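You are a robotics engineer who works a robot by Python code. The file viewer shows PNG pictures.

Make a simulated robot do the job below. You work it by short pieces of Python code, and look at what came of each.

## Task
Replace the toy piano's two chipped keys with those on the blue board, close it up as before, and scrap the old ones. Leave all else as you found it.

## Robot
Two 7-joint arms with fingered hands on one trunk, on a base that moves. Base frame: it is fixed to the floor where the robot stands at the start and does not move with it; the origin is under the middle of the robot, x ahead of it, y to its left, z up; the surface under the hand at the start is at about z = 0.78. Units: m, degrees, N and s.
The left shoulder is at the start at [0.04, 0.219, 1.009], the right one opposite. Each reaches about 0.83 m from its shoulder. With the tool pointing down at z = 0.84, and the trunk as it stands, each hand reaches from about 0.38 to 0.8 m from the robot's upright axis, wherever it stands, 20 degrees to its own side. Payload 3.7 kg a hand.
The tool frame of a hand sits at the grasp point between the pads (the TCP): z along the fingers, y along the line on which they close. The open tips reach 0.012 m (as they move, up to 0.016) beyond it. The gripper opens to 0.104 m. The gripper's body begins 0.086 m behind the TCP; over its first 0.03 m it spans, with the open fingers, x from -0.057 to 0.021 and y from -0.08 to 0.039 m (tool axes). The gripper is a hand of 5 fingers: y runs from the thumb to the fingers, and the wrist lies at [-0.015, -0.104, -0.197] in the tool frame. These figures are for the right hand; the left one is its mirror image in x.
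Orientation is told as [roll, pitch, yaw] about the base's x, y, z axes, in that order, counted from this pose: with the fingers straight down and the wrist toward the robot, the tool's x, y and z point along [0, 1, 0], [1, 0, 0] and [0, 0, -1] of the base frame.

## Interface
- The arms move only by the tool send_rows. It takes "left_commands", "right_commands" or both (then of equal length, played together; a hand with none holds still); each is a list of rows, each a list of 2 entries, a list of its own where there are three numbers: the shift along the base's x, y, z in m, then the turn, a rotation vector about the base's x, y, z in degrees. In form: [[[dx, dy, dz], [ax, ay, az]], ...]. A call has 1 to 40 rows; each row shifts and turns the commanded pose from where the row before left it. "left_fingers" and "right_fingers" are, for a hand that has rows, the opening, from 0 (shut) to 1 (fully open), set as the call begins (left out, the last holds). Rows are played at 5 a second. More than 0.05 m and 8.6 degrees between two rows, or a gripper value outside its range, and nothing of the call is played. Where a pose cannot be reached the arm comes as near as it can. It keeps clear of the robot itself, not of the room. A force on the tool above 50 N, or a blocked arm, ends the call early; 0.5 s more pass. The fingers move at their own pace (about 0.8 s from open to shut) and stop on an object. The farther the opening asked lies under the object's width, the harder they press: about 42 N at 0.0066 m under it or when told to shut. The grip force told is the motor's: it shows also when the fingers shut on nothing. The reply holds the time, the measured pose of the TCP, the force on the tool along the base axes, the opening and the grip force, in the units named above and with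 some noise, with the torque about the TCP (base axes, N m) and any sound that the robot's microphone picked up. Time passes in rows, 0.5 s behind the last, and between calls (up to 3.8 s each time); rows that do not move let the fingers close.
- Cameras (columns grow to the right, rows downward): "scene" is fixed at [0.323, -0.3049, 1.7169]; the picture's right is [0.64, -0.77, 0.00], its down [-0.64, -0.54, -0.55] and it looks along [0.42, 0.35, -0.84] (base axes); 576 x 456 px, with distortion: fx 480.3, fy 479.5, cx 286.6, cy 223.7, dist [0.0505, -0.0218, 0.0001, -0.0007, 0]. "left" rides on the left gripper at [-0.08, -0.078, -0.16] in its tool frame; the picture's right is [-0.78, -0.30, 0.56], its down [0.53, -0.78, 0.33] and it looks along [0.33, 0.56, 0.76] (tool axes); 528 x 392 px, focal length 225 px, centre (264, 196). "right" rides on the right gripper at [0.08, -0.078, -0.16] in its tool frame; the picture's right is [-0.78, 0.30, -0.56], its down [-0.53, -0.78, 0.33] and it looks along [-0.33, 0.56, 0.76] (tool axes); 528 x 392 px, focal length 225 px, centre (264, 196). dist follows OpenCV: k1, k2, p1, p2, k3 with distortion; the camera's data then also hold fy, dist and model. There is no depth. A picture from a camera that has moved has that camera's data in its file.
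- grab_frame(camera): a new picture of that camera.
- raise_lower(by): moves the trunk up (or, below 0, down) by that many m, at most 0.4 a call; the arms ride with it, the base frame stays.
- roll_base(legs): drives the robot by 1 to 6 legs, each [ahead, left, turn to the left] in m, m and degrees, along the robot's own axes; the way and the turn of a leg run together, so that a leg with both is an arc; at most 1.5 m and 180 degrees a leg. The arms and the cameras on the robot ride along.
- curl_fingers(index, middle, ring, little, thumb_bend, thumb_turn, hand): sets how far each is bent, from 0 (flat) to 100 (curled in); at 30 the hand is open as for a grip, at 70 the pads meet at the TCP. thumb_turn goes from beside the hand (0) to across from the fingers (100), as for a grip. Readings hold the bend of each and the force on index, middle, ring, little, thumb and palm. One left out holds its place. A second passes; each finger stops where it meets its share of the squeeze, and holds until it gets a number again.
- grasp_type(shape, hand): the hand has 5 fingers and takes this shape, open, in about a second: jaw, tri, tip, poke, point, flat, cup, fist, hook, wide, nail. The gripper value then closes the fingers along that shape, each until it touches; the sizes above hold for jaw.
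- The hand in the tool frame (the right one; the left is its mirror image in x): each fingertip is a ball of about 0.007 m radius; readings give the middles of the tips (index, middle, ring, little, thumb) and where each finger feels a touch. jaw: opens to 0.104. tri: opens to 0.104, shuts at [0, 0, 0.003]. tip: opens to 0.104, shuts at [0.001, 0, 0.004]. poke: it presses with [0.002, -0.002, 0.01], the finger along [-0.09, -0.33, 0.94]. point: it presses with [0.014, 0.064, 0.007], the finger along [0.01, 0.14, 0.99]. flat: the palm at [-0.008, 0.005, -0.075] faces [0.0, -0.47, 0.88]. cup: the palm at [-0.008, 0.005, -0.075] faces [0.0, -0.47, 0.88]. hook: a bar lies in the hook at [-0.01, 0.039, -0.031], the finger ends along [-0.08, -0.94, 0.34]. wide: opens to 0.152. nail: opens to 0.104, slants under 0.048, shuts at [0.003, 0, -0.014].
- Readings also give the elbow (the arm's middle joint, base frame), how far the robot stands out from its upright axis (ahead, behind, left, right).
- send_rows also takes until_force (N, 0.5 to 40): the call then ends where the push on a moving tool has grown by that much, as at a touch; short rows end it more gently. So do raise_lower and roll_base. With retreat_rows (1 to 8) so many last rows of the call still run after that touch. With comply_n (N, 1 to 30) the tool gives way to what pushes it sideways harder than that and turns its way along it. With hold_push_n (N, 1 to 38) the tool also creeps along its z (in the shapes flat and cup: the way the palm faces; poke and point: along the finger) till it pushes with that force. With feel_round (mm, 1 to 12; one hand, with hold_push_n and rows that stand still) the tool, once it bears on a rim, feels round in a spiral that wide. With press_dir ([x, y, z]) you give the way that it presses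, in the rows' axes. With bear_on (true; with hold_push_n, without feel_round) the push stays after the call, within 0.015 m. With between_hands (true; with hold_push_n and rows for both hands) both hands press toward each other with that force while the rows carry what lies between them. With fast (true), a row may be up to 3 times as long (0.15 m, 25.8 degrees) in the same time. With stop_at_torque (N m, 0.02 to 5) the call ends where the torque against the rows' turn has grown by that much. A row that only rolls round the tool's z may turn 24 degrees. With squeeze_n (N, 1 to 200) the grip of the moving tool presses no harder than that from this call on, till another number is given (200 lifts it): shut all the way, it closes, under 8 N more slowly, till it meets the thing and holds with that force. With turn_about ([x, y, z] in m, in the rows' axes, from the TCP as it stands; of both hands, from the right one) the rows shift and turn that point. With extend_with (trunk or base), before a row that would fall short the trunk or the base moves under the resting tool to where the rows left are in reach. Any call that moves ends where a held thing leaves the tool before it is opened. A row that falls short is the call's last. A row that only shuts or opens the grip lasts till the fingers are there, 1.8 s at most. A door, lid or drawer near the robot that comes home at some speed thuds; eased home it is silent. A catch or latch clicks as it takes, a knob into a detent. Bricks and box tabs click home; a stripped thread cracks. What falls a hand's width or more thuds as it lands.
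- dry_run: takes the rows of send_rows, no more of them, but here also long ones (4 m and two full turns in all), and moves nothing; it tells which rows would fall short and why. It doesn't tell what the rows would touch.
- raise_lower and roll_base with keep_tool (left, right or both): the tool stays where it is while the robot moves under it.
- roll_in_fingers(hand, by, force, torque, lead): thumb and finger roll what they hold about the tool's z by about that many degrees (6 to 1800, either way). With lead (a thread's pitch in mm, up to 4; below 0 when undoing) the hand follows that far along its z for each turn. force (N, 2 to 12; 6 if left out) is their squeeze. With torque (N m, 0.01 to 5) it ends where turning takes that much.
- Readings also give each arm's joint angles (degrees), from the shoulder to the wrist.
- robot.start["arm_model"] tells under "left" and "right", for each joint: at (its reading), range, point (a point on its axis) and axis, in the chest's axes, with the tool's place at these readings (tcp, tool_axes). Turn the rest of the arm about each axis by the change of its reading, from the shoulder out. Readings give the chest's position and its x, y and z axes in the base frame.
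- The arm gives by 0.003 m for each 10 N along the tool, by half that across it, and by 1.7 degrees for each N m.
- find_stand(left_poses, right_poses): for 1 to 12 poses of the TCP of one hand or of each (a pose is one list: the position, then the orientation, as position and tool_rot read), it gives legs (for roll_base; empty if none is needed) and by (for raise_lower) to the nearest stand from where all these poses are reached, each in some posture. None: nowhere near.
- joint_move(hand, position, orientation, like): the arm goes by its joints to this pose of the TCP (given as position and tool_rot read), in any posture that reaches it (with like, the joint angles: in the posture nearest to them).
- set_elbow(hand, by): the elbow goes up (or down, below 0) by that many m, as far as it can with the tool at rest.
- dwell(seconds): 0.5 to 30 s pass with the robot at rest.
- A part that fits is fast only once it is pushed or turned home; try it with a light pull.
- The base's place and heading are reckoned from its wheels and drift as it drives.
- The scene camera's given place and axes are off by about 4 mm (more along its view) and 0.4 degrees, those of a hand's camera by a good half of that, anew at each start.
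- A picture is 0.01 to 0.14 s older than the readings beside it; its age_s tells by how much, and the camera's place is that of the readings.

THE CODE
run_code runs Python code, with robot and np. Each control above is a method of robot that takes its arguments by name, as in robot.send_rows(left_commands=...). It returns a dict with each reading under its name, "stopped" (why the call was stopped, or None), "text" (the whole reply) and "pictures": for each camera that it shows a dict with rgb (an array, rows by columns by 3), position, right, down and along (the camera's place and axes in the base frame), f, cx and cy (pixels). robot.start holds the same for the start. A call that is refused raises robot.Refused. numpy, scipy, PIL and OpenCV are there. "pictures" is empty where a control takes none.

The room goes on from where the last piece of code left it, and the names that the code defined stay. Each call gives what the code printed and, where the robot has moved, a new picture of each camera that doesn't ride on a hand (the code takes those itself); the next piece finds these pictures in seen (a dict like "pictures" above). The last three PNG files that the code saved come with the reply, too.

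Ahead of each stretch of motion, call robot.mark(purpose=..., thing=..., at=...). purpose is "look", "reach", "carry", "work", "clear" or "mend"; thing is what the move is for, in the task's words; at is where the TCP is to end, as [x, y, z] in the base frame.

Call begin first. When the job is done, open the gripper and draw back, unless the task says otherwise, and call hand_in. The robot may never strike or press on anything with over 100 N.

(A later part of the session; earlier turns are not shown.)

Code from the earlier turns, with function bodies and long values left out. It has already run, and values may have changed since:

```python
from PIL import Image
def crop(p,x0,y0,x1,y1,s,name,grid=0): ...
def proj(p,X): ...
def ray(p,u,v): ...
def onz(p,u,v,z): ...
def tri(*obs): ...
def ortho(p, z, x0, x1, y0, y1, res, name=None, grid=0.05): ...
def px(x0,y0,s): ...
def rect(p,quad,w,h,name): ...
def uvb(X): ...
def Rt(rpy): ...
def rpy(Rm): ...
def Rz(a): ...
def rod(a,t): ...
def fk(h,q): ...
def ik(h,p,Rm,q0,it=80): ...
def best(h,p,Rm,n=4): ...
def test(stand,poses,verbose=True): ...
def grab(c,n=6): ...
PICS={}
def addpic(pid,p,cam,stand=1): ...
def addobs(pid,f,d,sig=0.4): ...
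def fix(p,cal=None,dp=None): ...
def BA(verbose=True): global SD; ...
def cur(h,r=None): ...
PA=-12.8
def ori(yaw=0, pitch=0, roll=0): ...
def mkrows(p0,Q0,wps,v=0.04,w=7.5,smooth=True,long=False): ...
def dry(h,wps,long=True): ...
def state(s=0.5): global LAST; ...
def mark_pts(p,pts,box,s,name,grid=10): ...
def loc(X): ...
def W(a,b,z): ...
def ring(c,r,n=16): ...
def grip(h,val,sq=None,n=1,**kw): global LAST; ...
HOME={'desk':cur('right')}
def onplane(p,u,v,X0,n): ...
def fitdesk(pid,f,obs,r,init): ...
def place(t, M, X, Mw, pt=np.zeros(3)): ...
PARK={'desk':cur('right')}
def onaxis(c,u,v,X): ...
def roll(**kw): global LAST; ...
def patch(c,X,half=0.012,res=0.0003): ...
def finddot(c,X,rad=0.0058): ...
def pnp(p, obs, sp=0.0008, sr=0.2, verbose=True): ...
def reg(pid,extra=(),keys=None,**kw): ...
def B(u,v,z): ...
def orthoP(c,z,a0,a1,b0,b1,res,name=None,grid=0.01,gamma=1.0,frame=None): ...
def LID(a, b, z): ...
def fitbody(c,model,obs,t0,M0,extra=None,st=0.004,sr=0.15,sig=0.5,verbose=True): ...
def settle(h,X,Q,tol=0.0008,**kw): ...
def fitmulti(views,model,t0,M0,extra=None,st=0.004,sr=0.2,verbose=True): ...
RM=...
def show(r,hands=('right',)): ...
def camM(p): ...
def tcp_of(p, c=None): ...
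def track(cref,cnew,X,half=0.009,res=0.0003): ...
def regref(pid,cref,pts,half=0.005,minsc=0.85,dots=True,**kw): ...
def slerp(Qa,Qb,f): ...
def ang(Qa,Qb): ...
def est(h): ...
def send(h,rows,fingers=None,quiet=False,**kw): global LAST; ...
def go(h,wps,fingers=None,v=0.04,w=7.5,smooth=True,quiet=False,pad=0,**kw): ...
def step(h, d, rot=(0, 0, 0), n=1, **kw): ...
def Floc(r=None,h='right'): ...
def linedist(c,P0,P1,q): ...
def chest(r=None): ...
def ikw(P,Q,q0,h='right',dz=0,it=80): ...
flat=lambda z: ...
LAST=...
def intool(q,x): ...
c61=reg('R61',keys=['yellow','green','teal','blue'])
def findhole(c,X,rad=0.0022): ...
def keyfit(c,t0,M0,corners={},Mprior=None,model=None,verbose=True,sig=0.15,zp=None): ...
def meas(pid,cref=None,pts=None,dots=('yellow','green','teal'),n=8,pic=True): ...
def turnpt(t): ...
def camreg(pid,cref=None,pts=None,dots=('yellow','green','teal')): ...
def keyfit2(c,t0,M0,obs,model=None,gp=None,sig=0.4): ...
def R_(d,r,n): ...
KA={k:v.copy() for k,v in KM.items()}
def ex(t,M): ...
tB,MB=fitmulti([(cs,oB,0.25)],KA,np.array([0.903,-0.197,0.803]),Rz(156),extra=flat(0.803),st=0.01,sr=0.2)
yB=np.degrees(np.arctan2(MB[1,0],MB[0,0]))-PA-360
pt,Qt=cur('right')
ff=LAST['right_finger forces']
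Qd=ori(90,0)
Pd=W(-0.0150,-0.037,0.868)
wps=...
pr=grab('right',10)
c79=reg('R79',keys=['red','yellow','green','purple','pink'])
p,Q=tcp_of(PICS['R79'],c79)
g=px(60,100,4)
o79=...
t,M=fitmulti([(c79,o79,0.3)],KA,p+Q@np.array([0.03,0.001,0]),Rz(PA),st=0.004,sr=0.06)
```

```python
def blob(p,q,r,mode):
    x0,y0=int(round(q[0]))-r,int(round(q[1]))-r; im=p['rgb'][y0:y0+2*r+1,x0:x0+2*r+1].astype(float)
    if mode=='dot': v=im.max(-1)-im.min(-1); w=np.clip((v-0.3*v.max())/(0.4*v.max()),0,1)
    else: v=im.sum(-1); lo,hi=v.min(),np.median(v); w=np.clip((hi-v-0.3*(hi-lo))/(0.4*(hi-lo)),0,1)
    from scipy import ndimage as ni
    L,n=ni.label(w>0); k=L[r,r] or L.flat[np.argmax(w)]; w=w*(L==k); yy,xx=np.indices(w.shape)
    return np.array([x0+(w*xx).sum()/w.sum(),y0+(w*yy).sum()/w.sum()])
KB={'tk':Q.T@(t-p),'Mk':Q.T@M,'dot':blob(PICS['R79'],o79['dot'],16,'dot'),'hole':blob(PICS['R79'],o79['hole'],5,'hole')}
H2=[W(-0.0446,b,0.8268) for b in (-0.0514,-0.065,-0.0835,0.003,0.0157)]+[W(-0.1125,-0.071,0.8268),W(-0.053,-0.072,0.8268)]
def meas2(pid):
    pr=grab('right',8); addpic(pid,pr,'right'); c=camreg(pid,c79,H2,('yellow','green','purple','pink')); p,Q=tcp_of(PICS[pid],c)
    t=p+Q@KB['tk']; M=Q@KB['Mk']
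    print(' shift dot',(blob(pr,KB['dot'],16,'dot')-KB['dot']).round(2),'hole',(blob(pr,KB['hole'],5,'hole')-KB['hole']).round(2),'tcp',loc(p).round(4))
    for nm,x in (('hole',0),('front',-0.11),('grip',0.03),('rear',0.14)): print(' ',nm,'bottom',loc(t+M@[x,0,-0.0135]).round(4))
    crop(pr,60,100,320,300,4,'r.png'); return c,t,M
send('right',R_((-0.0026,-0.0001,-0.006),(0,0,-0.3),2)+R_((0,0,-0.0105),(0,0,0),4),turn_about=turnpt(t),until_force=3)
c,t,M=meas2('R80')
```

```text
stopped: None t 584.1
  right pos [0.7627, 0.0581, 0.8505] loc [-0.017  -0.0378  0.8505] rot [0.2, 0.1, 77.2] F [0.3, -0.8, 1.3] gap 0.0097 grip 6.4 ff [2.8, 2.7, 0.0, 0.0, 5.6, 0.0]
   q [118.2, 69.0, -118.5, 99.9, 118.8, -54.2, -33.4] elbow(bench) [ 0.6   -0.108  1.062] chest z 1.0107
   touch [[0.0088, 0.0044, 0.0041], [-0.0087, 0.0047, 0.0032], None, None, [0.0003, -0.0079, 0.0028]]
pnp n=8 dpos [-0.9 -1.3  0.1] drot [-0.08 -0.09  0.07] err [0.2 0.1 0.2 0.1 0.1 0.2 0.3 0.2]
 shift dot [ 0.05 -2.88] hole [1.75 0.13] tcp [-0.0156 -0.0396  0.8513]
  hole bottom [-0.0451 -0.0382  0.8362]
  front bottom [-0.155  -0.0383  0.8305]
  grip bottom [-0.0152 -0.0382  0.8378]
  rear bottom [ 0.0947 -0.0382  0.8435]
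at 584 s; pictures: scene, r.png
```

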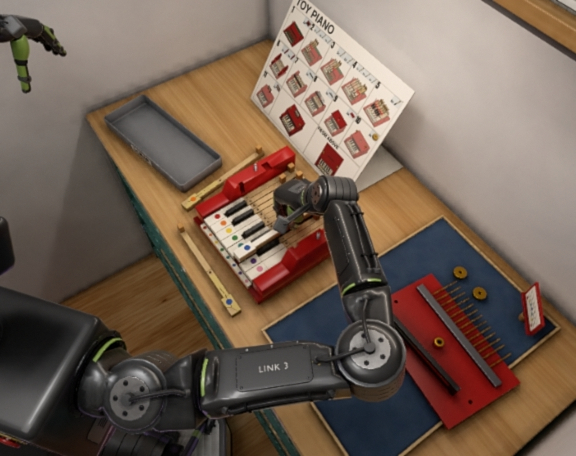

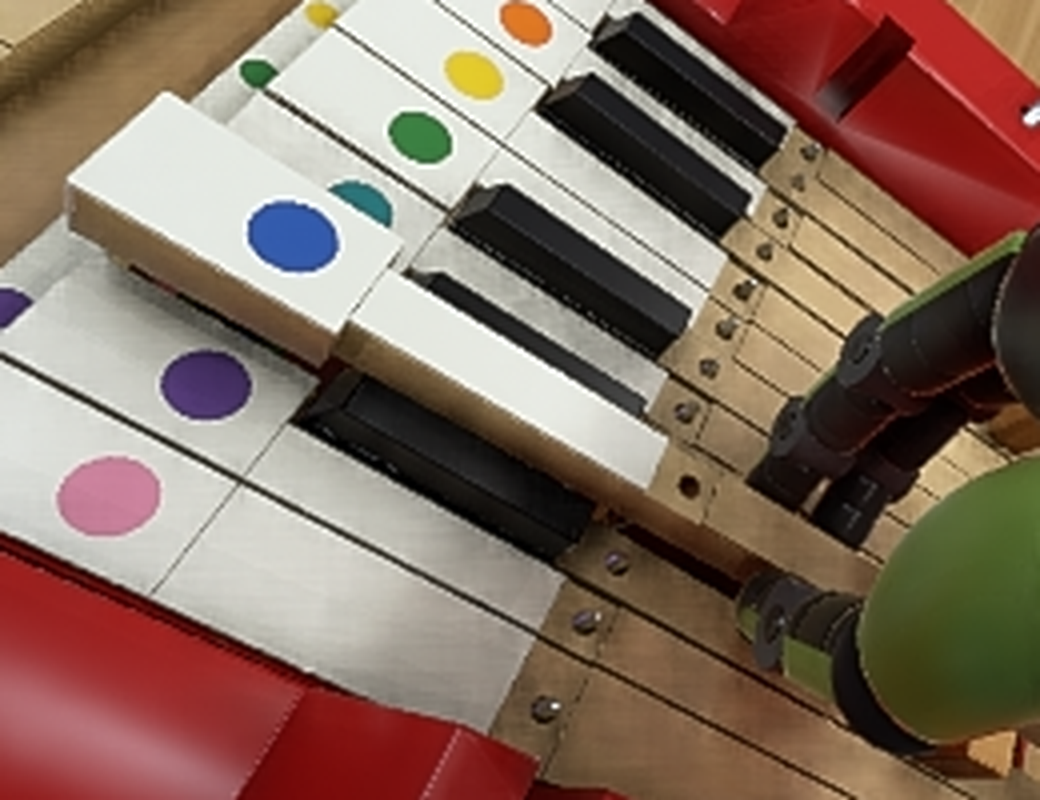

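```python
p,Q=tcp_of(PICS['R80'],c)
o80={'dot':g(293,236),'hole':g(689,486),'hfl':g(165,92),'hfr':g(66,180),'hrl':g(403,241),'hrr':g(334,331),'wl':g(668,438),'wr':g(648,489),'nl':g(388,267),'nr':g(347,317)}
t,M=fitmulti([(c,o80,0.3)],KA,t,M,st=0.004,sr=0.06)
print('in tool',Q.T@(t-p),'grip',Q.T@(t+M@[0.03,0,0]-p))
for nm,x in (('hole',0),('headrear',-0.0675),('front',-0.11),('grip',0.03),('rear',0.14)): print(nm,'bottom',loc(t+M@[x,0,-0.0135]).round(4))
pr=PICS['R80']; im=dict(pr); im['rgb']=(255*(pr['rgb']/255.)**0.55).astype(np.uint8)
crop(im,70,135,170,215,10,'r.png',grid=10)
crop(im,170,185,270,265,10,'r2.png',grid=10)
```

```text
res/sig [ 0.2  1.3  0.5 -3.2  1.3  0.6 -1.4 -1.6  2.3 -0.3  0.9  0.8  0.3 -0.3 -1.4  0.8 -2.  -0.3 -0.7  0.6  0.  -0.2  0.8 -0.7  1.3  0.3] 
 origin [-0.0455 -0.0388  0.8527] rot [-4.71  0.87  1.03] sd [0.1 0.3 0.5] [0.9 0.5 0.2]
in tool [ 0.0299  0.0007 -0.0013] grip [-0.0001  0.0013 -0.001 ]
hole bottom [-0.0456 -0.0399  0.8393]
headrear bottom [-0.1131 -0.0411  0.8403]
front bottom [-0.1556 -0.0419  0.8409]
grip bottom [-0.0157 -0.0394  0.8388]
rear bottom [ 0.0943 -0.0374  0.8371]
at 584 s; pictures: r.png, r2.png
```

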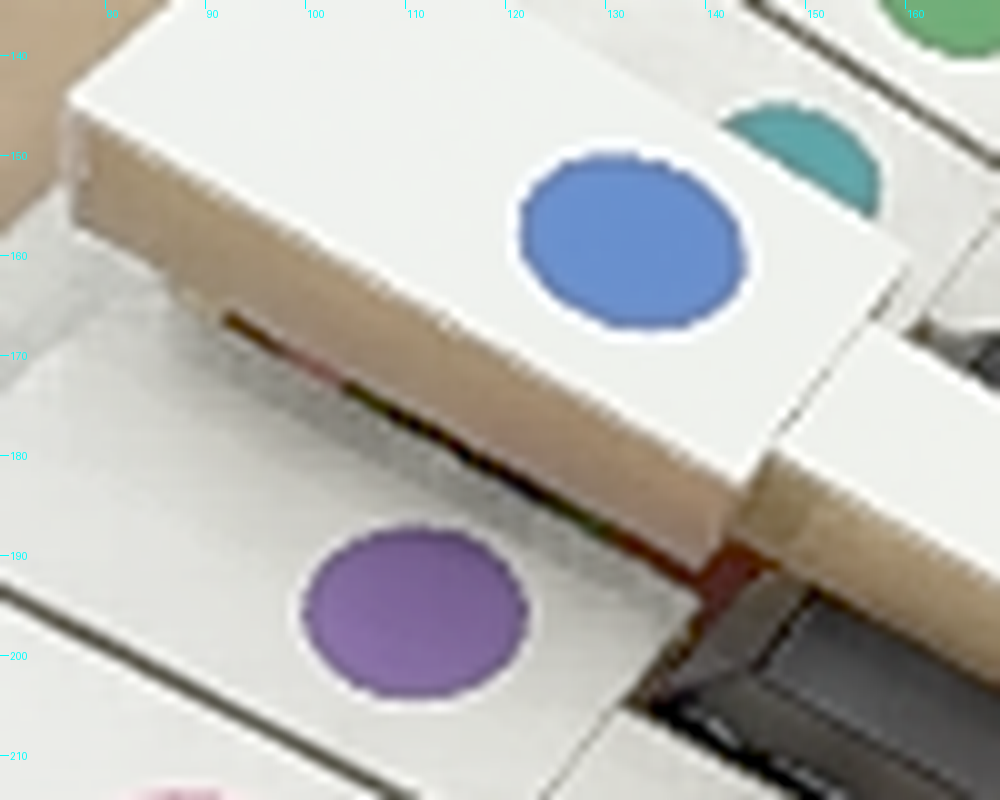

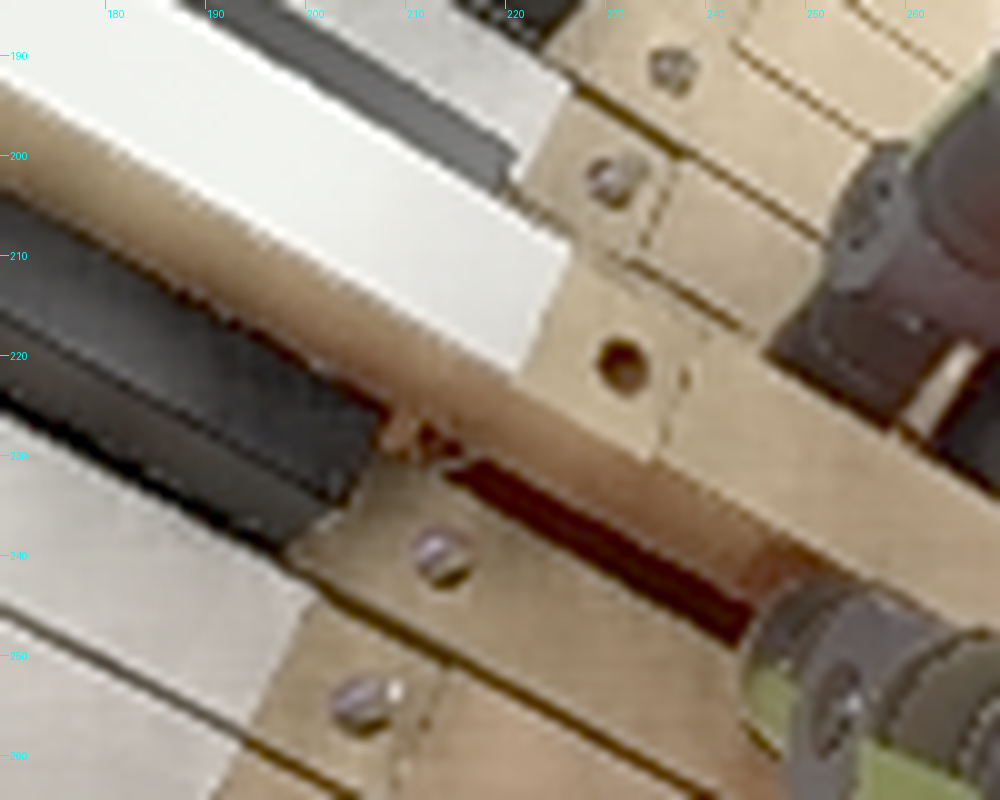

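```python
c77=fix(PICS['R77']); P77,Q77=tcp_of(PICS['R77'])
o77={'dot':blob(PICS['R77'],g(294,237),16,'dot'),'hole':blob(PICS['R77'],g(688,486),5,'hole'),'hfl':g(171,93),'hfr':g(68,185),'hrl':g(408,241),'hrr':g(337,330),'wl':g(668,438),'wr':g(647,488),'nl':g(391,266),'nr':g(350,316)}
t7,M7=fitmulti([(c77,o77,0.3)],KA,np.array([0.9039,-0.1973,0.803]),MB,extra=lambda t,M:M[2,:2]/0.001,st=0.004,sr=0.1)
KA2={k:M7.T@(onz(c77,*q,t7[2])-t7) for k,q in o77.items()}
print({k:v.round(4) for k,v in KA2.items()})
from PIL import ImageChops
ims=[]
for pid in ('R77','R79','R80'):
    ims.append(Image.fromarray((255*(PICS[pid]['rgb']/255.)**0.8).astype(np.uint8)).crop((70,115,170,200)).resize((600,510),Image.LANCZOS))
S=Image.new('RGB',(1200,1020))
for i,im in enumerate(ims): S.paste(im,((i%2)*600,(i//2)*510))
S.save('m.png')
for pid,cc,oo in (('R79',c79,o79),('R80',c,o80)):
    oo=dict(oo); oo['dot']=blob(PICS[pid],oo['dot'],16,'dot'); oo['hole']=blob(PICS[pid],oo['hole'],5,'hole')
    p,Q=tcp_of(PICS[pid],cc); M0=Q@Q77.T@M7; t0=p+Q@Q77.T@(t7-P77)
    tt,MM=keyfit2(cc,t0,M0,oo,KA2,sig=0.3)
    for nm,x in (('hole',0),('headrear',-0.0675),('front',-0.11),('rear',0.14)): print(nm,'bottom',loc(tt+MM@[x,0.0005,-0.0135]).round(4))
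```

```text
res/sig [ 1.7  0.6  0.7 -4.7 -0.1 -0.6  1.4 -1.7  0.5 -1.4 -0.6  3.5  1.3 -1.1 -1.4  1.8 -2.5  0.4 -2.1  2.9 -0.1 -0.   0.1  0.   0.   0.2 -0.  -0.1] 
 origin [ 0.177  -0.2558  0.8035] rot [ -0.01   0.   171.28] sd [0.1 0.3 0.3] [0.1 0.1 0.2]
{'dot': array([-0.0817,  0.0017, -0.    ]), 'hole': array([ 0.0003, -0.0012, -0.    ]), 'hfl': array([-0.1093,  0.013 ,  0.    ]), 'hfr': array([-0.1093, -0.0099, -0.    ]), 'hrl': array([-0.0674,  0.0128,  0.    ]), 'hrr': array([-0.0678, -0.0089, -0.    ]), 'wl': array([-0.0078,  0.0059,  0.    ]), 'wr': array([-0.0075, -0.0058, -0.    ]), 'nl': array([-0.0671,  0.0067,  0.    ]), 'nr': array([-0.0675, -0.0055, -0.    ])}
res/sig [ 0.  -0.   0.   0.6 -0.1  0.5 -1.8  1.5  1.6  0.7  0.8 -1.8 -0.1  1.1 -1.  -0.5 -0.1 -0.9  0.7 -1.4 -0.1  0.1 -0.5 -0.  -0.7 -0.2 -0.4 -0.   0.
  0.6] 
 origin [-0.0427 -0.0375  0.8679] rot [ 0.38 -3.21  0.01] sd [0.1 0.2 0.4] [0.8 0.4 0.2]
 hole [-0.0427 -0.0375  0.8679] front [-0.1525 -0.0376  0.8617] rear [ 0.0971 -0.0375  0.8757]
hole bottom [-0.0419 -0.037   0.8544]
headrear bottom [-0.1093 -0.037   0.8506]
front bottom [-0.1517 -0.037   0.8482]
rear bottom [ 0.0979 -0.0369  0.8622]
res/sig [-1.6  0.3 -0.8  0.8  1.  -0.1 -2.9  3.1  2.3 -0.   0.9 -0.8 -0.5  0.2 -0.8 -0.6  0.7 -0.9  0.9 -0.9 -0.1 -0.1  0.1 -0.2  0.1  0.  -0.2 -0.2  0.5
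 -1. ] 
 origin [-0.0454 -0.0387  0.8525] rot [-1.32  0.88  1.19] sd [0.1 0.2 0.4] [0.8 0.4 0.2]
 hole [-0.0454 -0.0387  0.8525] front [-0.1554 -0.041   0.8542] rear [ 0.0945 -0.0358  0.8504]
hole bottom [-0.0456 -0.0385  0.839 ]
headrear bottom [-0.1131 -0.0399  0.84  ]
front bottom [-0.1556 -0.0408  0.8407]
rear bottom [ 0.0943 -0.0356  0.8369]
at 584 s; pictures: m.png
```

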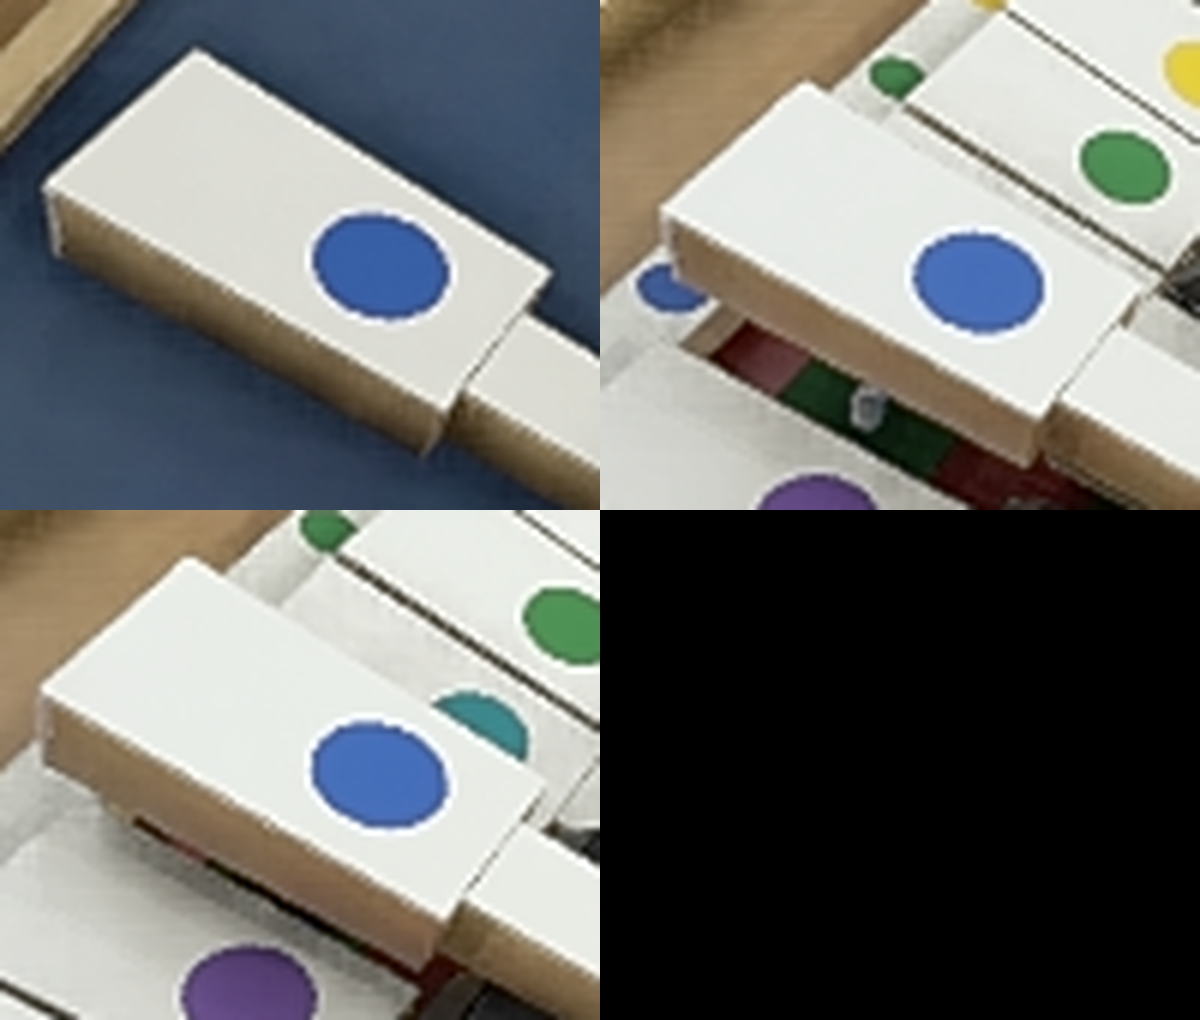

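```python
a_=orthoP(c79,0.839,-0.13,-0.03,-0.075,-0.005,0.00012,None,0.005,gamma=0.5)
b_=orthoP(c,0.839,-0.13,-0.03,-0.075,-0.005,0.00012,None,0.005,gamma=0.5)
S=Image.new('RGB',(a_.size[0]*2+10,a_.size[1])); S.paste(a_,(0,0)); S.paste(b_,(a_.size[0]+10,0)); S.save('m.png')
print(loc(c['position']),loc(c79['position']))
```

```text
[-0.0962 -0.1148  1.0095] [-0.0929 -0.1146  1.0272]
at 584 s; pictures: m.png
```

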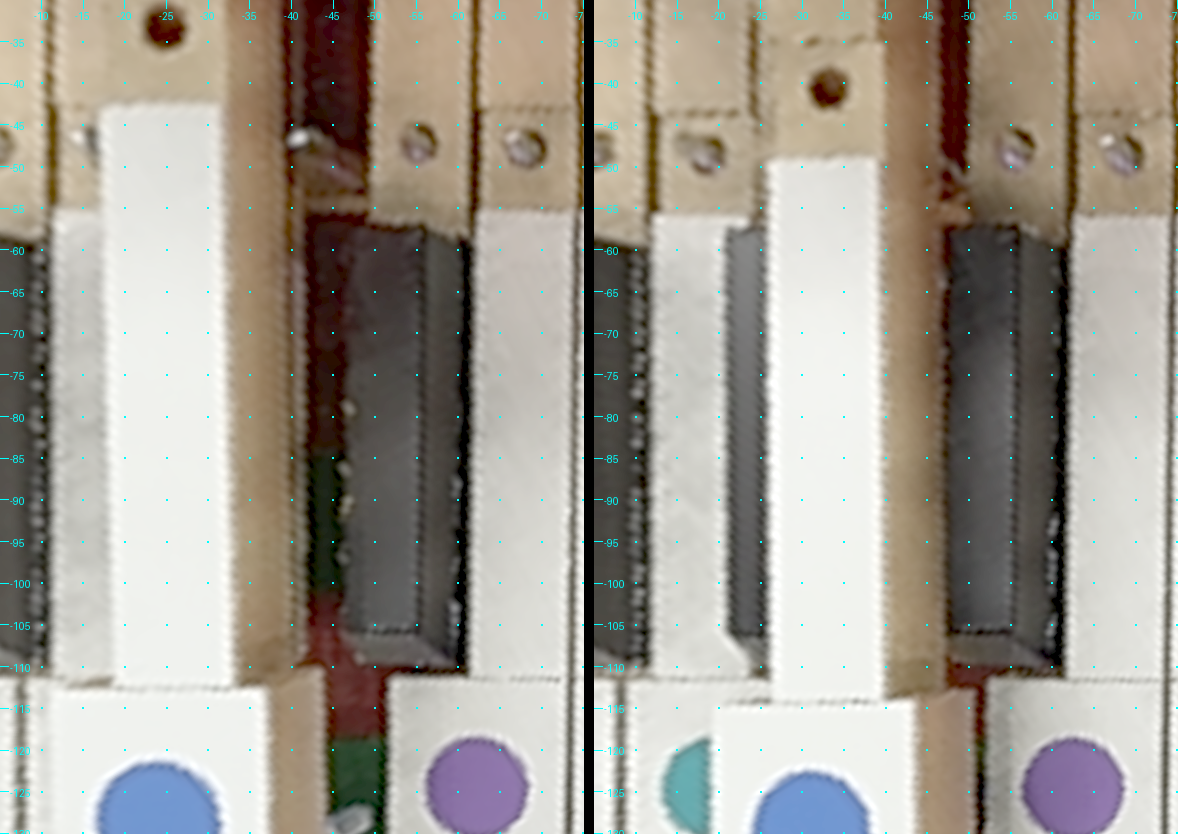

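```python
send('right',R_((0.0007,0.002,0.001),(0,0,-1.2),3),turn_about=turnpt(tt),until_force=3)
pr=grab('right',8); addpic('R81',pr,'right'); c=camreg('R81',c79,H2,('yellow','green','purple','pink')); p,Q=tcp_of(PICS['R81'],c); print(loc(p).round(4))
print('dot',blob(pr,KB['dot'],16,'dot')-blob(PICS['R80'],KB['dot'],16,'dot'),'hole',blob(pr,KB['hole'],5,'hole')-blob(PICS['R80'],KB['hole'],5,'hole'))
crop(pr,60,100,320,300,4,'r.png')
orthoP(c,0.839,-0.13,-0.03,-0.075,-0.005,0.00012,'m.png',0.005,gamma=0.5)
```

```text
stopped: None t 585.0
  right pos [0.7634, 0.0594, 0.8529] loc [-0.0166 -0.0363  0.8529] rot [0.5, -0.1, 75.9] F [0.6, -0.3, 0.4] gap 0.0097 grip 5.7 ff [2.7, 2.8, 0.0, 0.0, 5.6, 0.1]
   q [118.6, 69.0, -118.6, 100.2, 118.2, -54.0, -31.5] elbow(bench) [ 0.603 -0.111  1.064] chest z 1.0107
   touch [[0.0094, 0.0051, 0.004], [-0.0093, 0.0046, 0.0032], None, None, [0.0004, -0.0075, 0.0026]]
pnp n=9 dpos [-0.6 -1.7 -0.4] drot [-0.11 -0.15 -0.02] err [0.1 0.  0.1 0.1 0.2 0.1 0.1 0.2 0.1]
[-0.0156 -0.0383  0.8533]
dot [-2.1383  5.4977] hole [-1.4326  0.8587]
at 585 s; pictures: scene, r.png, m.png
```

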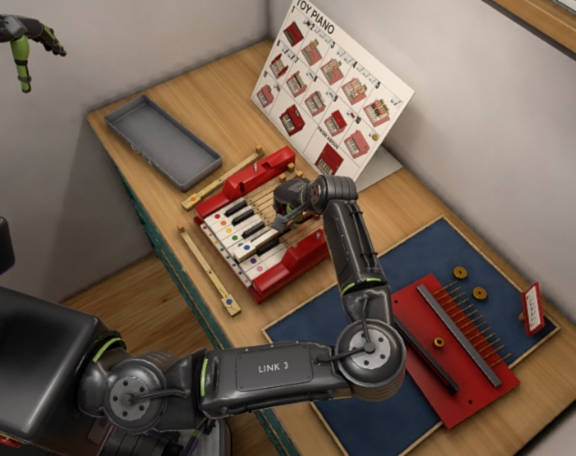

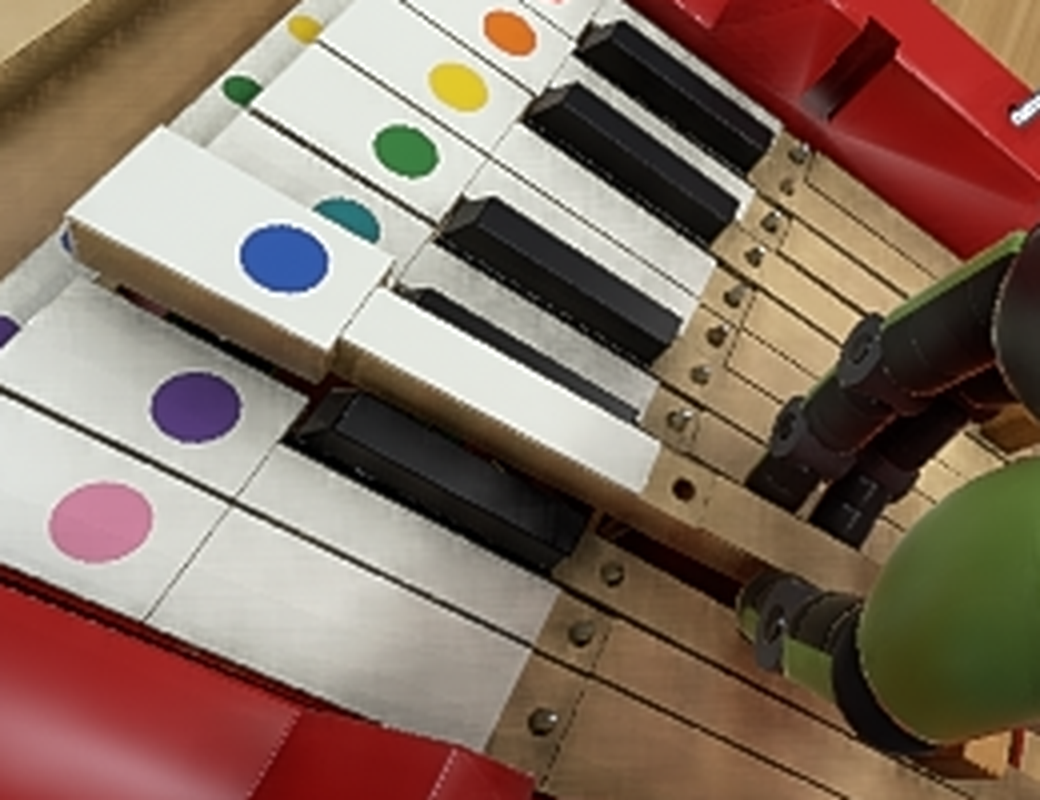

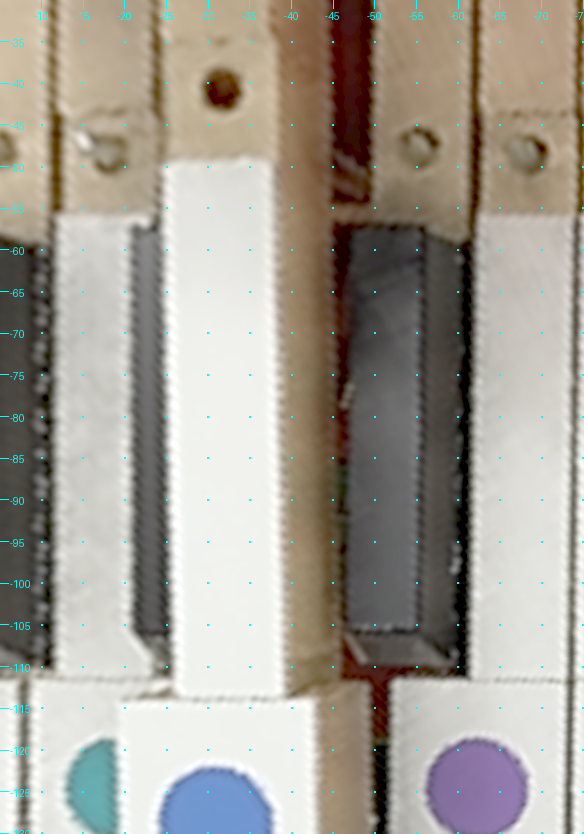

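```python
def fitA(pid,c,oo):
    oo=dict(oo); oo['dot']=blob(PICS[pid],oo['dot'],16,'dot'); oo['hole']=blob(PICS[pid],oo['hole'],5,'hole')
    p,Q=tcp_of(PICS[pid],c); M0=Q@Q77.T@M7; t0=p+Q@Q77.T@(t7-P77)
    tt,MM=keyfit2(c,t0,M0,oo,KA2,sig=0.3)
    for nm,x in (('hole',0),('headrear',-0.0675),('front',-0.11),('rear',0.14)): print(nm,'bottom',loc(tt+MM@[x,0.0003,-0.0145]).round(4))
    return tt,MM
o81={'dot':g(284,258),'hole':g(683,489),'hfl':g(163,125),'hfr':g(64,215),'hrl':g(393,259),'hrr':g(325,349),'wl':g(661,441),'wr':g(642,492),'nl':g(378,285),'nr':g(338,335)}
tt,MM=fitA('R81',c,o81)
```

```text
res/sig [-1.1  0.4 -0.8  0.4 -1.1  0.7 -0.7  2.2  2.3 -0.5  1.4 -1.6 -0.3  1.1 -1.5  0.3  1.  -1.5  1.1 -1.6 -0.1 -0.1 -0.4 -0.2 -0.6  0.1 -0.3 -0.2  0.7
 -0.4] 
 origin [-0.0457 -0.037   0.8527] rot [-0.74 -2.75  0.33] sd [0.1 0.2 0.4] [0.8 0.4 0.2]
 hole [-0.0457 -0.037   0.8527] front [-0.1555 -0.0376  0.8474] rear [ 0.0942 -0.0362  0.8594]
hole bottom [-0.045  -0.0369  0.8382]
headrear bottom [-0.1124 -0.0373  0.8349]
front bottom [-0.1548 -0.0375  0.8329]
rear bottom [ 0.0949 -0.0361  0.8449]
at 585 s; pictures: none, as the robot has not moved
```

```python
send('right',R_((0.0004,0.0003,-0.002),(0,0,-0.3),1)+R_((0,0,-0.0095),(0,0,0),5),turn_about=turnpt(tt),until_force=3)
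pr=grab('right',8); addpic('R82',pr,'right'); c=camreg('R82',c79,H2,('yellow','green','purple','pink')); p,Q=tcp_of(PICS['R82'],c); print(loc(p).round(4))
print('dot',blob(pr,KB['dot'],16,'dot')-blob(PICS['R81'],KB['dot'],16,'dot'),'hole',blob(pr,KB['hole'],5,'hole')-blob(PICS['R81'],KB['hole'],5,'hole'))
crop(pr,60,100,320,300,4,'r.png')
orthoP(c,0.8268,-0.165,-0.02,-0.075,0.005,0.00015,'m.png',0.005,gamma=0.6)
```

```text
stopped: None t 586.5
  right pos [0.7637, 0.059, 0.8404] loc [-0.0162 -0.0367  0.8404] rot [0.5, 0.0, 75.4] F [0.2, -0.5, -0.3] gap 0.0097 grip 6.3 ff [2.8, 2.9, 0.1, 0.1, 5.5, 0.0]
   q [117.1, 69.1, -118.8, 100.4, 117.4, -52.3, -31.4] elbow(bench) [ 0.6   -0.111  1.06 ] chest z 1.0107
   touch [[0.0092, 0.005, 0.0038], [-0.0092, 0.0045, 0.0031], None, None, [-0.0021, -0.0087, 0.0032]]
pnp n=10 dpos [-0.2 -1.5 -0.8] drot [-0.19 -0.05 -0.11] err [0.1 0.1 0.2 0.1 0.1 0.1 0.3 0.2 0.3 0. ]
[-0.0148 -0.0385  0.8418]
dot [-0.141   0.3656] hole [-0.0626  0.0463]
at 587 s; pictures: scene, r.png, m.png
```

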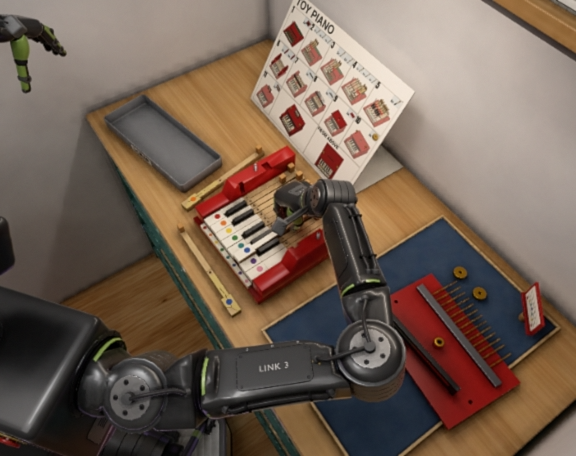

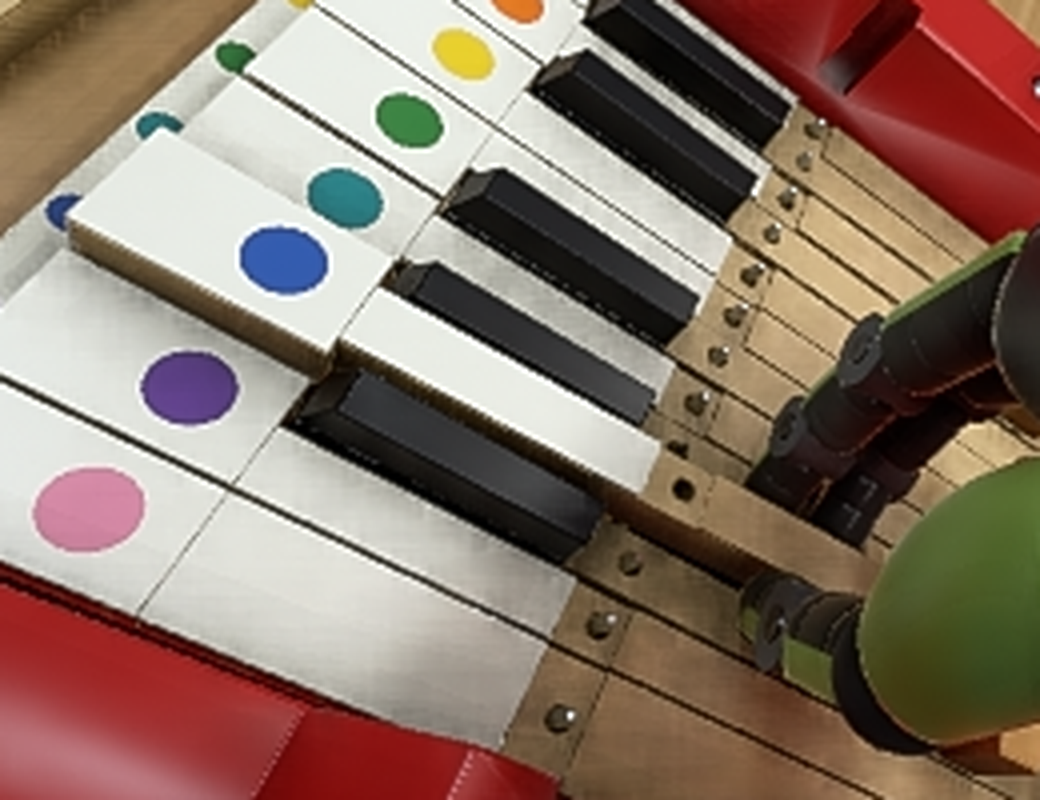

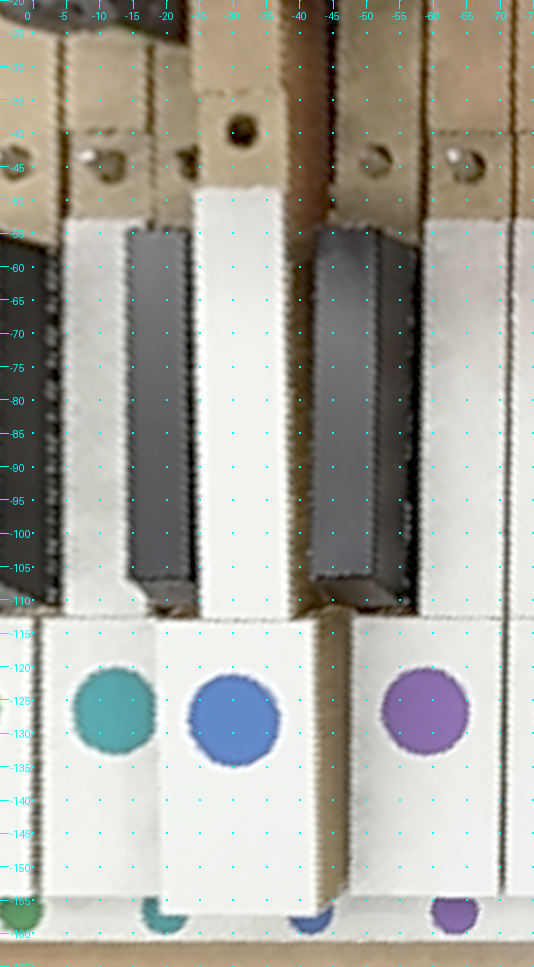

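```python
robot.mark(purpose='clear',thing='new blue key',at=list(W(-0.015,-0.037,0.88)))
grip('right',0.20,n=2)
pr=grab('right',8); addpic('R83',pr,'right'); c=camreg('R83',c79,H2,('yellow','green','purple','pink'))
crop(pr,60,100,320,300,4,'r.png')
orthoP(c,0.8268,-0.165,-0.02,-0.095,0.095,0.00018,'m.png',0.01,gamma=0.8)
```

```text
stopped: None t 588.0
  right pos [0.7636, 0.059, 0.8405] loc [-0.0163 -0.0367  0.8405] rot [0.5, 0.0, 75.4] F [-0.02, -0.06, -0.11] gap 0.0206 grip 0.0 ff [0.0, 0.0, 0.0, 0.1, 0.0, 0.1]
   q [117.1, 69.1, -118.8, 100.4, 117.4, -52.3, -31.4] elbow(bench) [ 0.6   -0.111  1.06 ] chest z 1.0107
   tips [[0.0086, 0.0175, 0.0042], [-0.0092, 0.0167, 0.0033], [-0.0245, -0.0069, -0.0558], [-0.0378, -0.0074, -0.063], [-0.0002, -0.0179, 0.0031]]
pnp n=9 dpos [ 0.  -1.7 -1. ] drot [-0.16 -0.1  -0.06] err [0.  0.  0.1 0.1 0.3 0.  0.3 0.4 0.2]
at 588 s; pictures: scene, r.png, m.png
```

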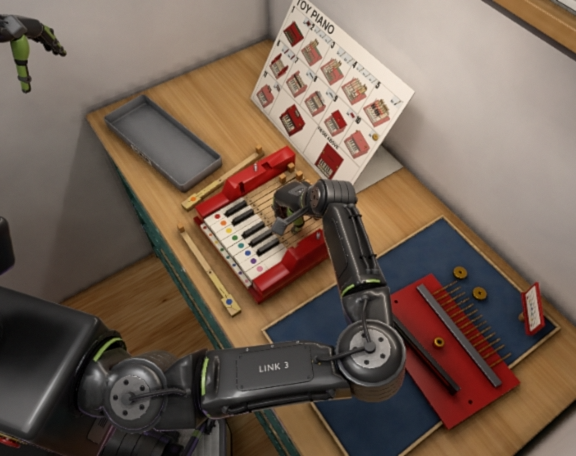

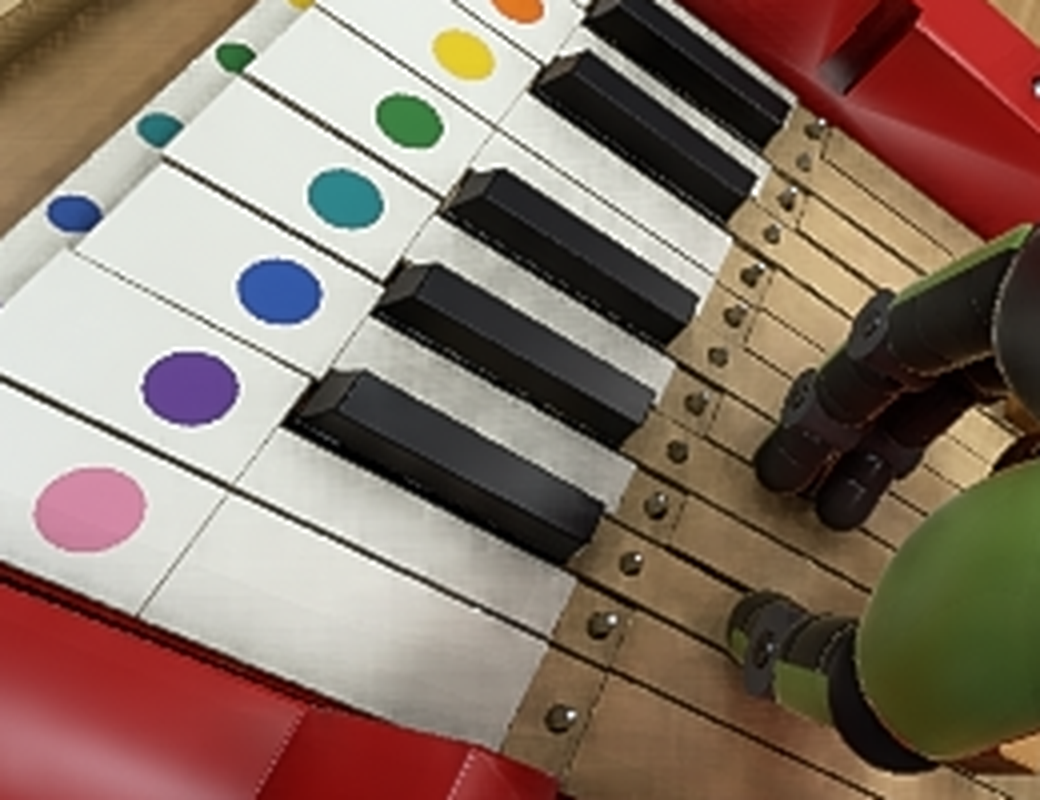

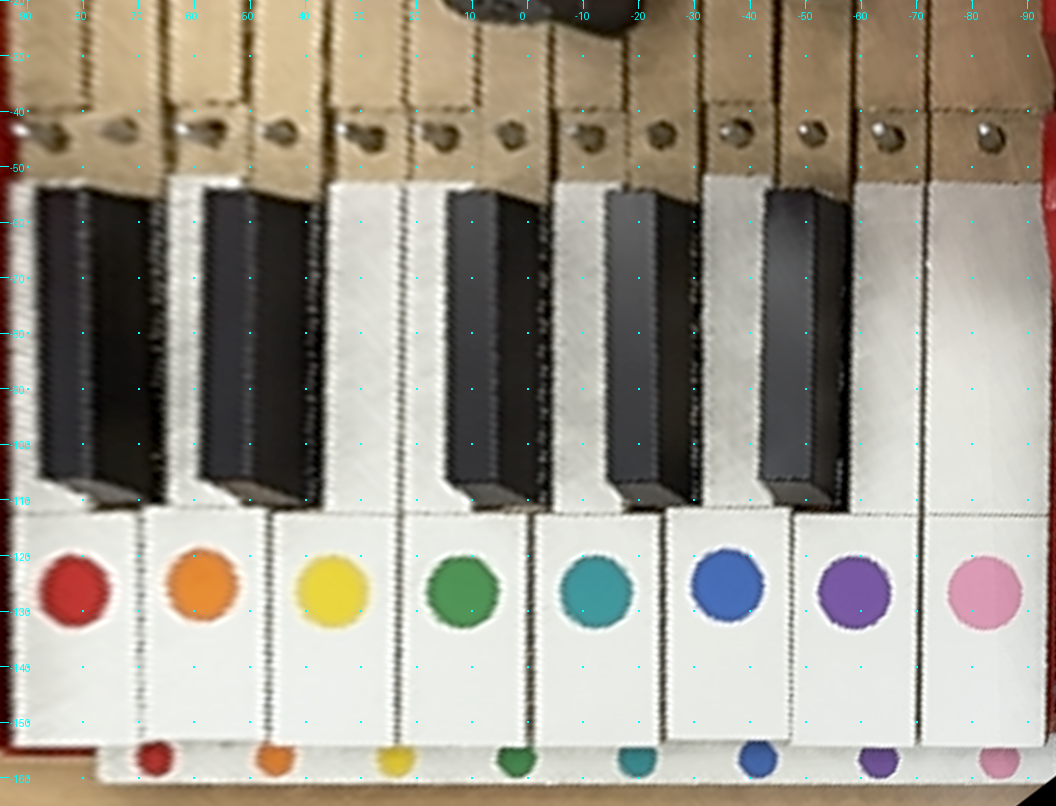

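```python
c83=c
ims=[orthoP(c79,0.8675,-0.075,0.055,0.085,0.135,0.00015,None,0.005,gamma=0.6),orthoP(c61,0.8675,-0.075,0.055,0.085,0.135,0.00015,None,0.005,gamma=0.6),orthoP(c79,0.8675,-0.075,0.055,-0.135,-0.085,0.00015,None,0.005,gamma=0.6),orthoP(c83,0.8675,-0.075,0.055,-0.135,-0.085,0.00015,None,0.005,gamma=0.6)]
S=Image.new('RGB',(sum(i.size[0]+6 for i in ims),ims[0].size[1])); x=0
for i in ims: S.paste(i,(x,0)); x+=i.size[0]+6
S.save('m.png')
print(RM); print(HOME,PARK)
crop(PICS['R75'],200,60,400,260,5,'r.png')
ps=grab('scene',10); addpic('S83',ps,'scene')
```

```text
{'TBL': (0.0045, 0.101, 0), 'TFL': (-0.0045, 0.101, 0), 'BFL': (-0.0045, 0.101, -0.032), 'TFR': (-0.0045, -0.101, 0), 'BFR': (-0.0045, -0.101, -0.032), 'TBR': (0.0045, -0.101, 0)}
{'desk': (array([0.802 , 0.0863, 0.9403]), array([[ 0.2156,  0.9748,  0.0578],
       [ 0.9415, -0.2233,  0.2523],
       [ 0.2588,  0.    , -0.9659]])), 'nutR': (array([ 0.7614, -0.0176,  0.8901]), array([[ 0.2198,  0.9755,  0.    ],
       [ 0.9755, -0.2198,  0.    ],
       [ 0.    ,  0.    , -1.    ]])), 'nutL': (array([0.8113, 0.2007, 0.889 ]), array([[ 0.2233,  0.9748, -0.0009],
       [ 0.9748, -0.2232,  0.0038],
       [ 0.0035, -0.0017, -1.    ]])), 'lid': (array([0.8026, 0.0874, 0.8926]), array([[ 0.2215,  0.9751,  0.0034],
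       [ 0.9751, -0.2215, -0.0008],
       [-0.    ,  0.0035, -1.    ]])), 'chime': (array([0.8111, 0.081 , 0.8665]), array([[ 0.2181,  0.9759, -0.003 ],
       [ 0.9759, -0.2181,  0.0025],
       [ 0.0017, -0.0035, -1.    ]])), 'rail': (array([0.7407, 0.0993, 0.8638]), array([[ 0.2198,  0.9755,  0.0068],
       [ 0.9755, -0.2198, -0.0015],
       [ 0.    ,  0.007 , -1.    ]])), 'oldD': (array([0.881 , 0.1286, 0.8447]), array([[ 0.218 ,  0.9714, -0.0936],
       [ 0.9759, -0.2177,  0.0138],
       [-0.007 , -0.0944, -0.9955]]))} {'desk': (array([ 0.9214, -0.4263,  0.8514]), array([[ 0.8521,  0.4737,  0.2226],
       [ 0.4694, -0.8798,  0.0755],
       [ 0.2316,  0.0401, -0.972 ]])), 'nutR': (array([ 0.9247, -0.2785,  0.8025]), array([[ 0.4179,  0.9085,  0.0024],
       [ 0.9085, -0.4179, -0.003 ],
       [-0.0017,  0.0035, -1.    ]])), 'nutL': (array([ 0.9095, -0.3326,  0.8013]), array([[ 0.5   ,  0.866 ,  0.0009],
       [ 0.866 , -0.5   ,  0.0015],
       [ 0.0017,  0.    , -1.    ]])), 'lid': (array([ 0.7574, -0.3224,  0.8143]), array([[ 0.3584,  0.9336,  0.0016],
       [ 0.9336, -0.3584, -0.0006],
       [ 0.    ,  0.0017, -1.    ]])), 'chime': (array([ 0.797 , -0.3415,  0.8107]), array([[ 0.3702,  0.9285,  0.0298],
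       [ 0.9247, -0.3714,  0.0838],
       [ 0.0889, -0.0035, -0.996 ]])), 'rail': (array([ 0.7224, -0.2963,  0.8285]), array([[ 0.4337,  0.9011,  0.0008],
       [ 0.9011, -0.4337,  0.0016],
       [ 0.0017,  0.    , -1.    ]]))}
at 588 s; pictures: m.png, r.png
```

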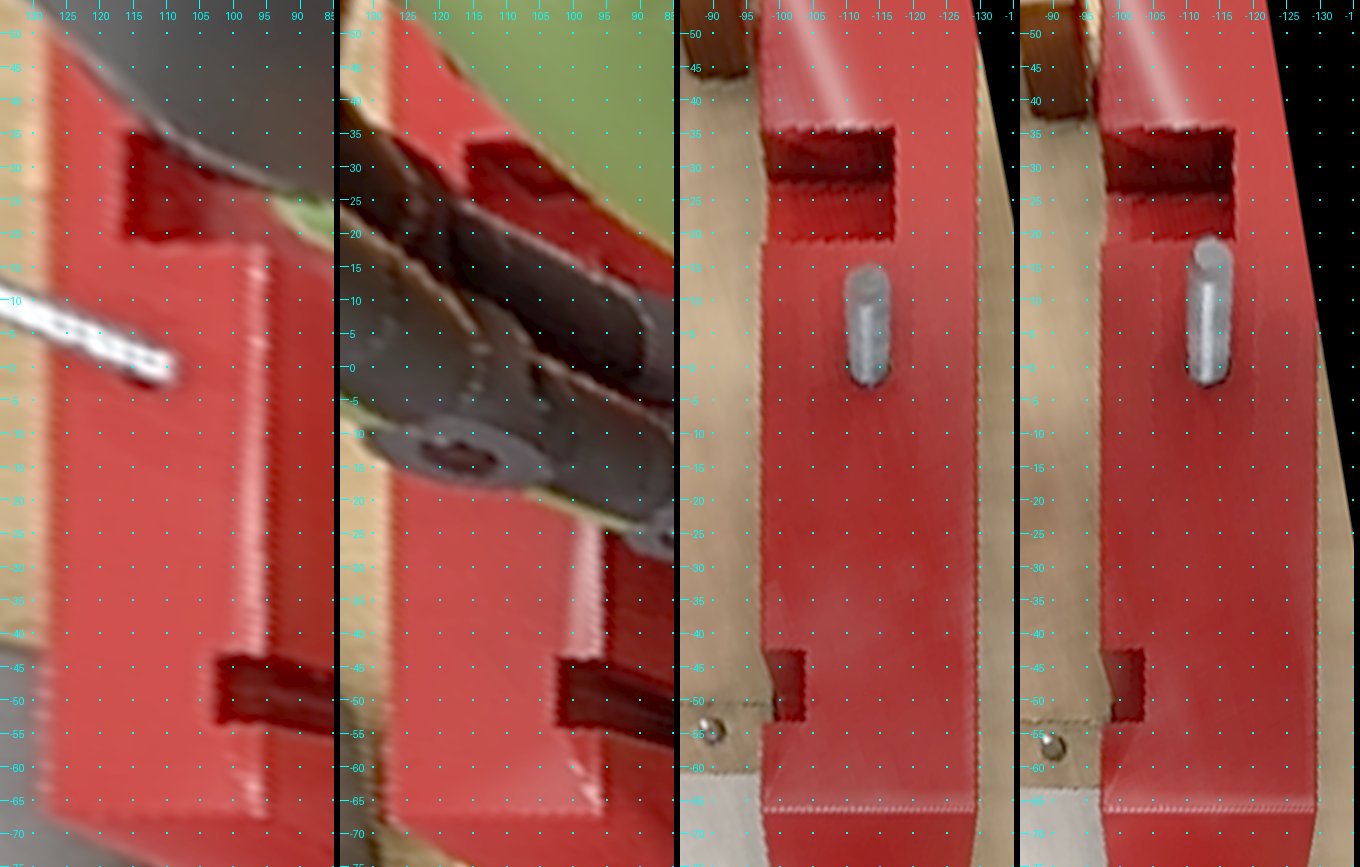

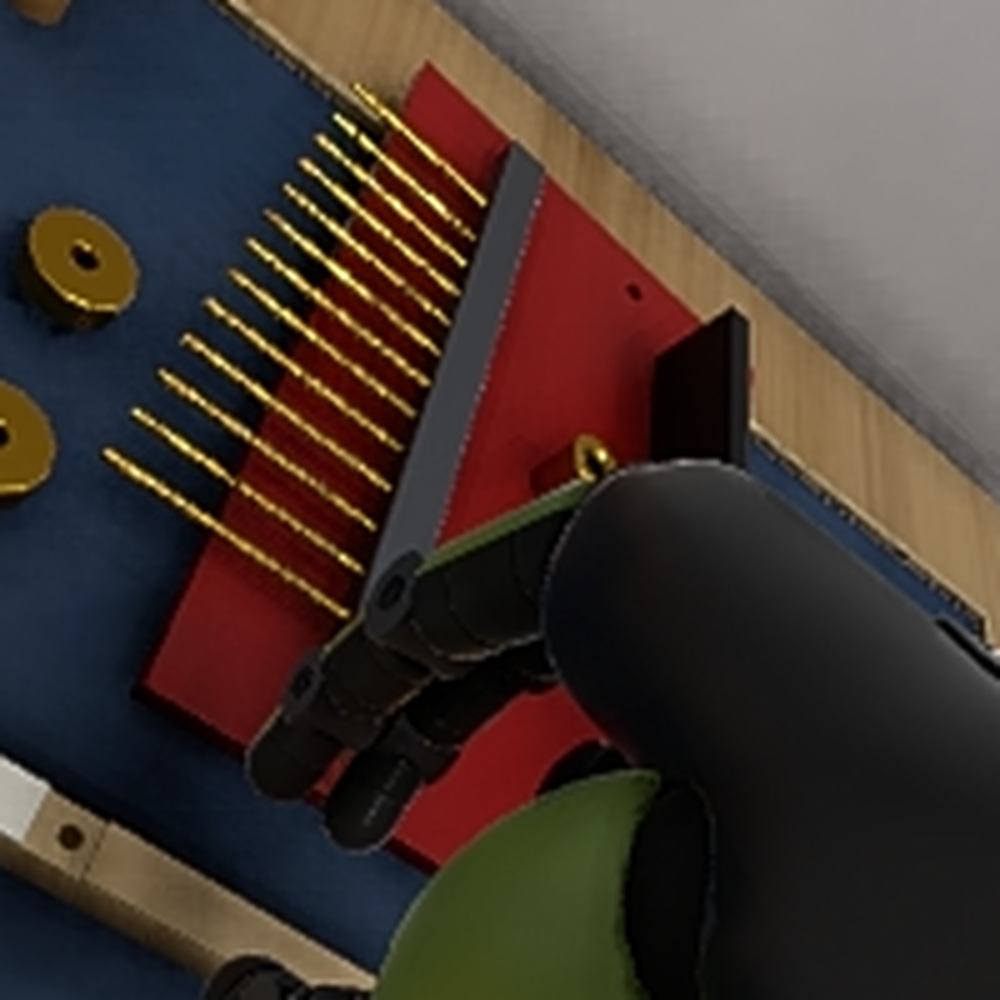

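```python
p_=PICS['S56']; im=dict(p_); im['rgb']=(255*(p_['rgb']/255.)**0.6).astype(np.uint8)
crop(im,365,290,475,405,9,'s.png',grid=10)
p_=PICS['R60']; im=dict(p_); im['rgb']=(255*(p_['rgb']/255.)**0.55).astype(np.uint8)
crop(im,190,130,290,220,10,'r.png',grid=10)
```

```text
at 588 s; pictures: s.png, r.png
```

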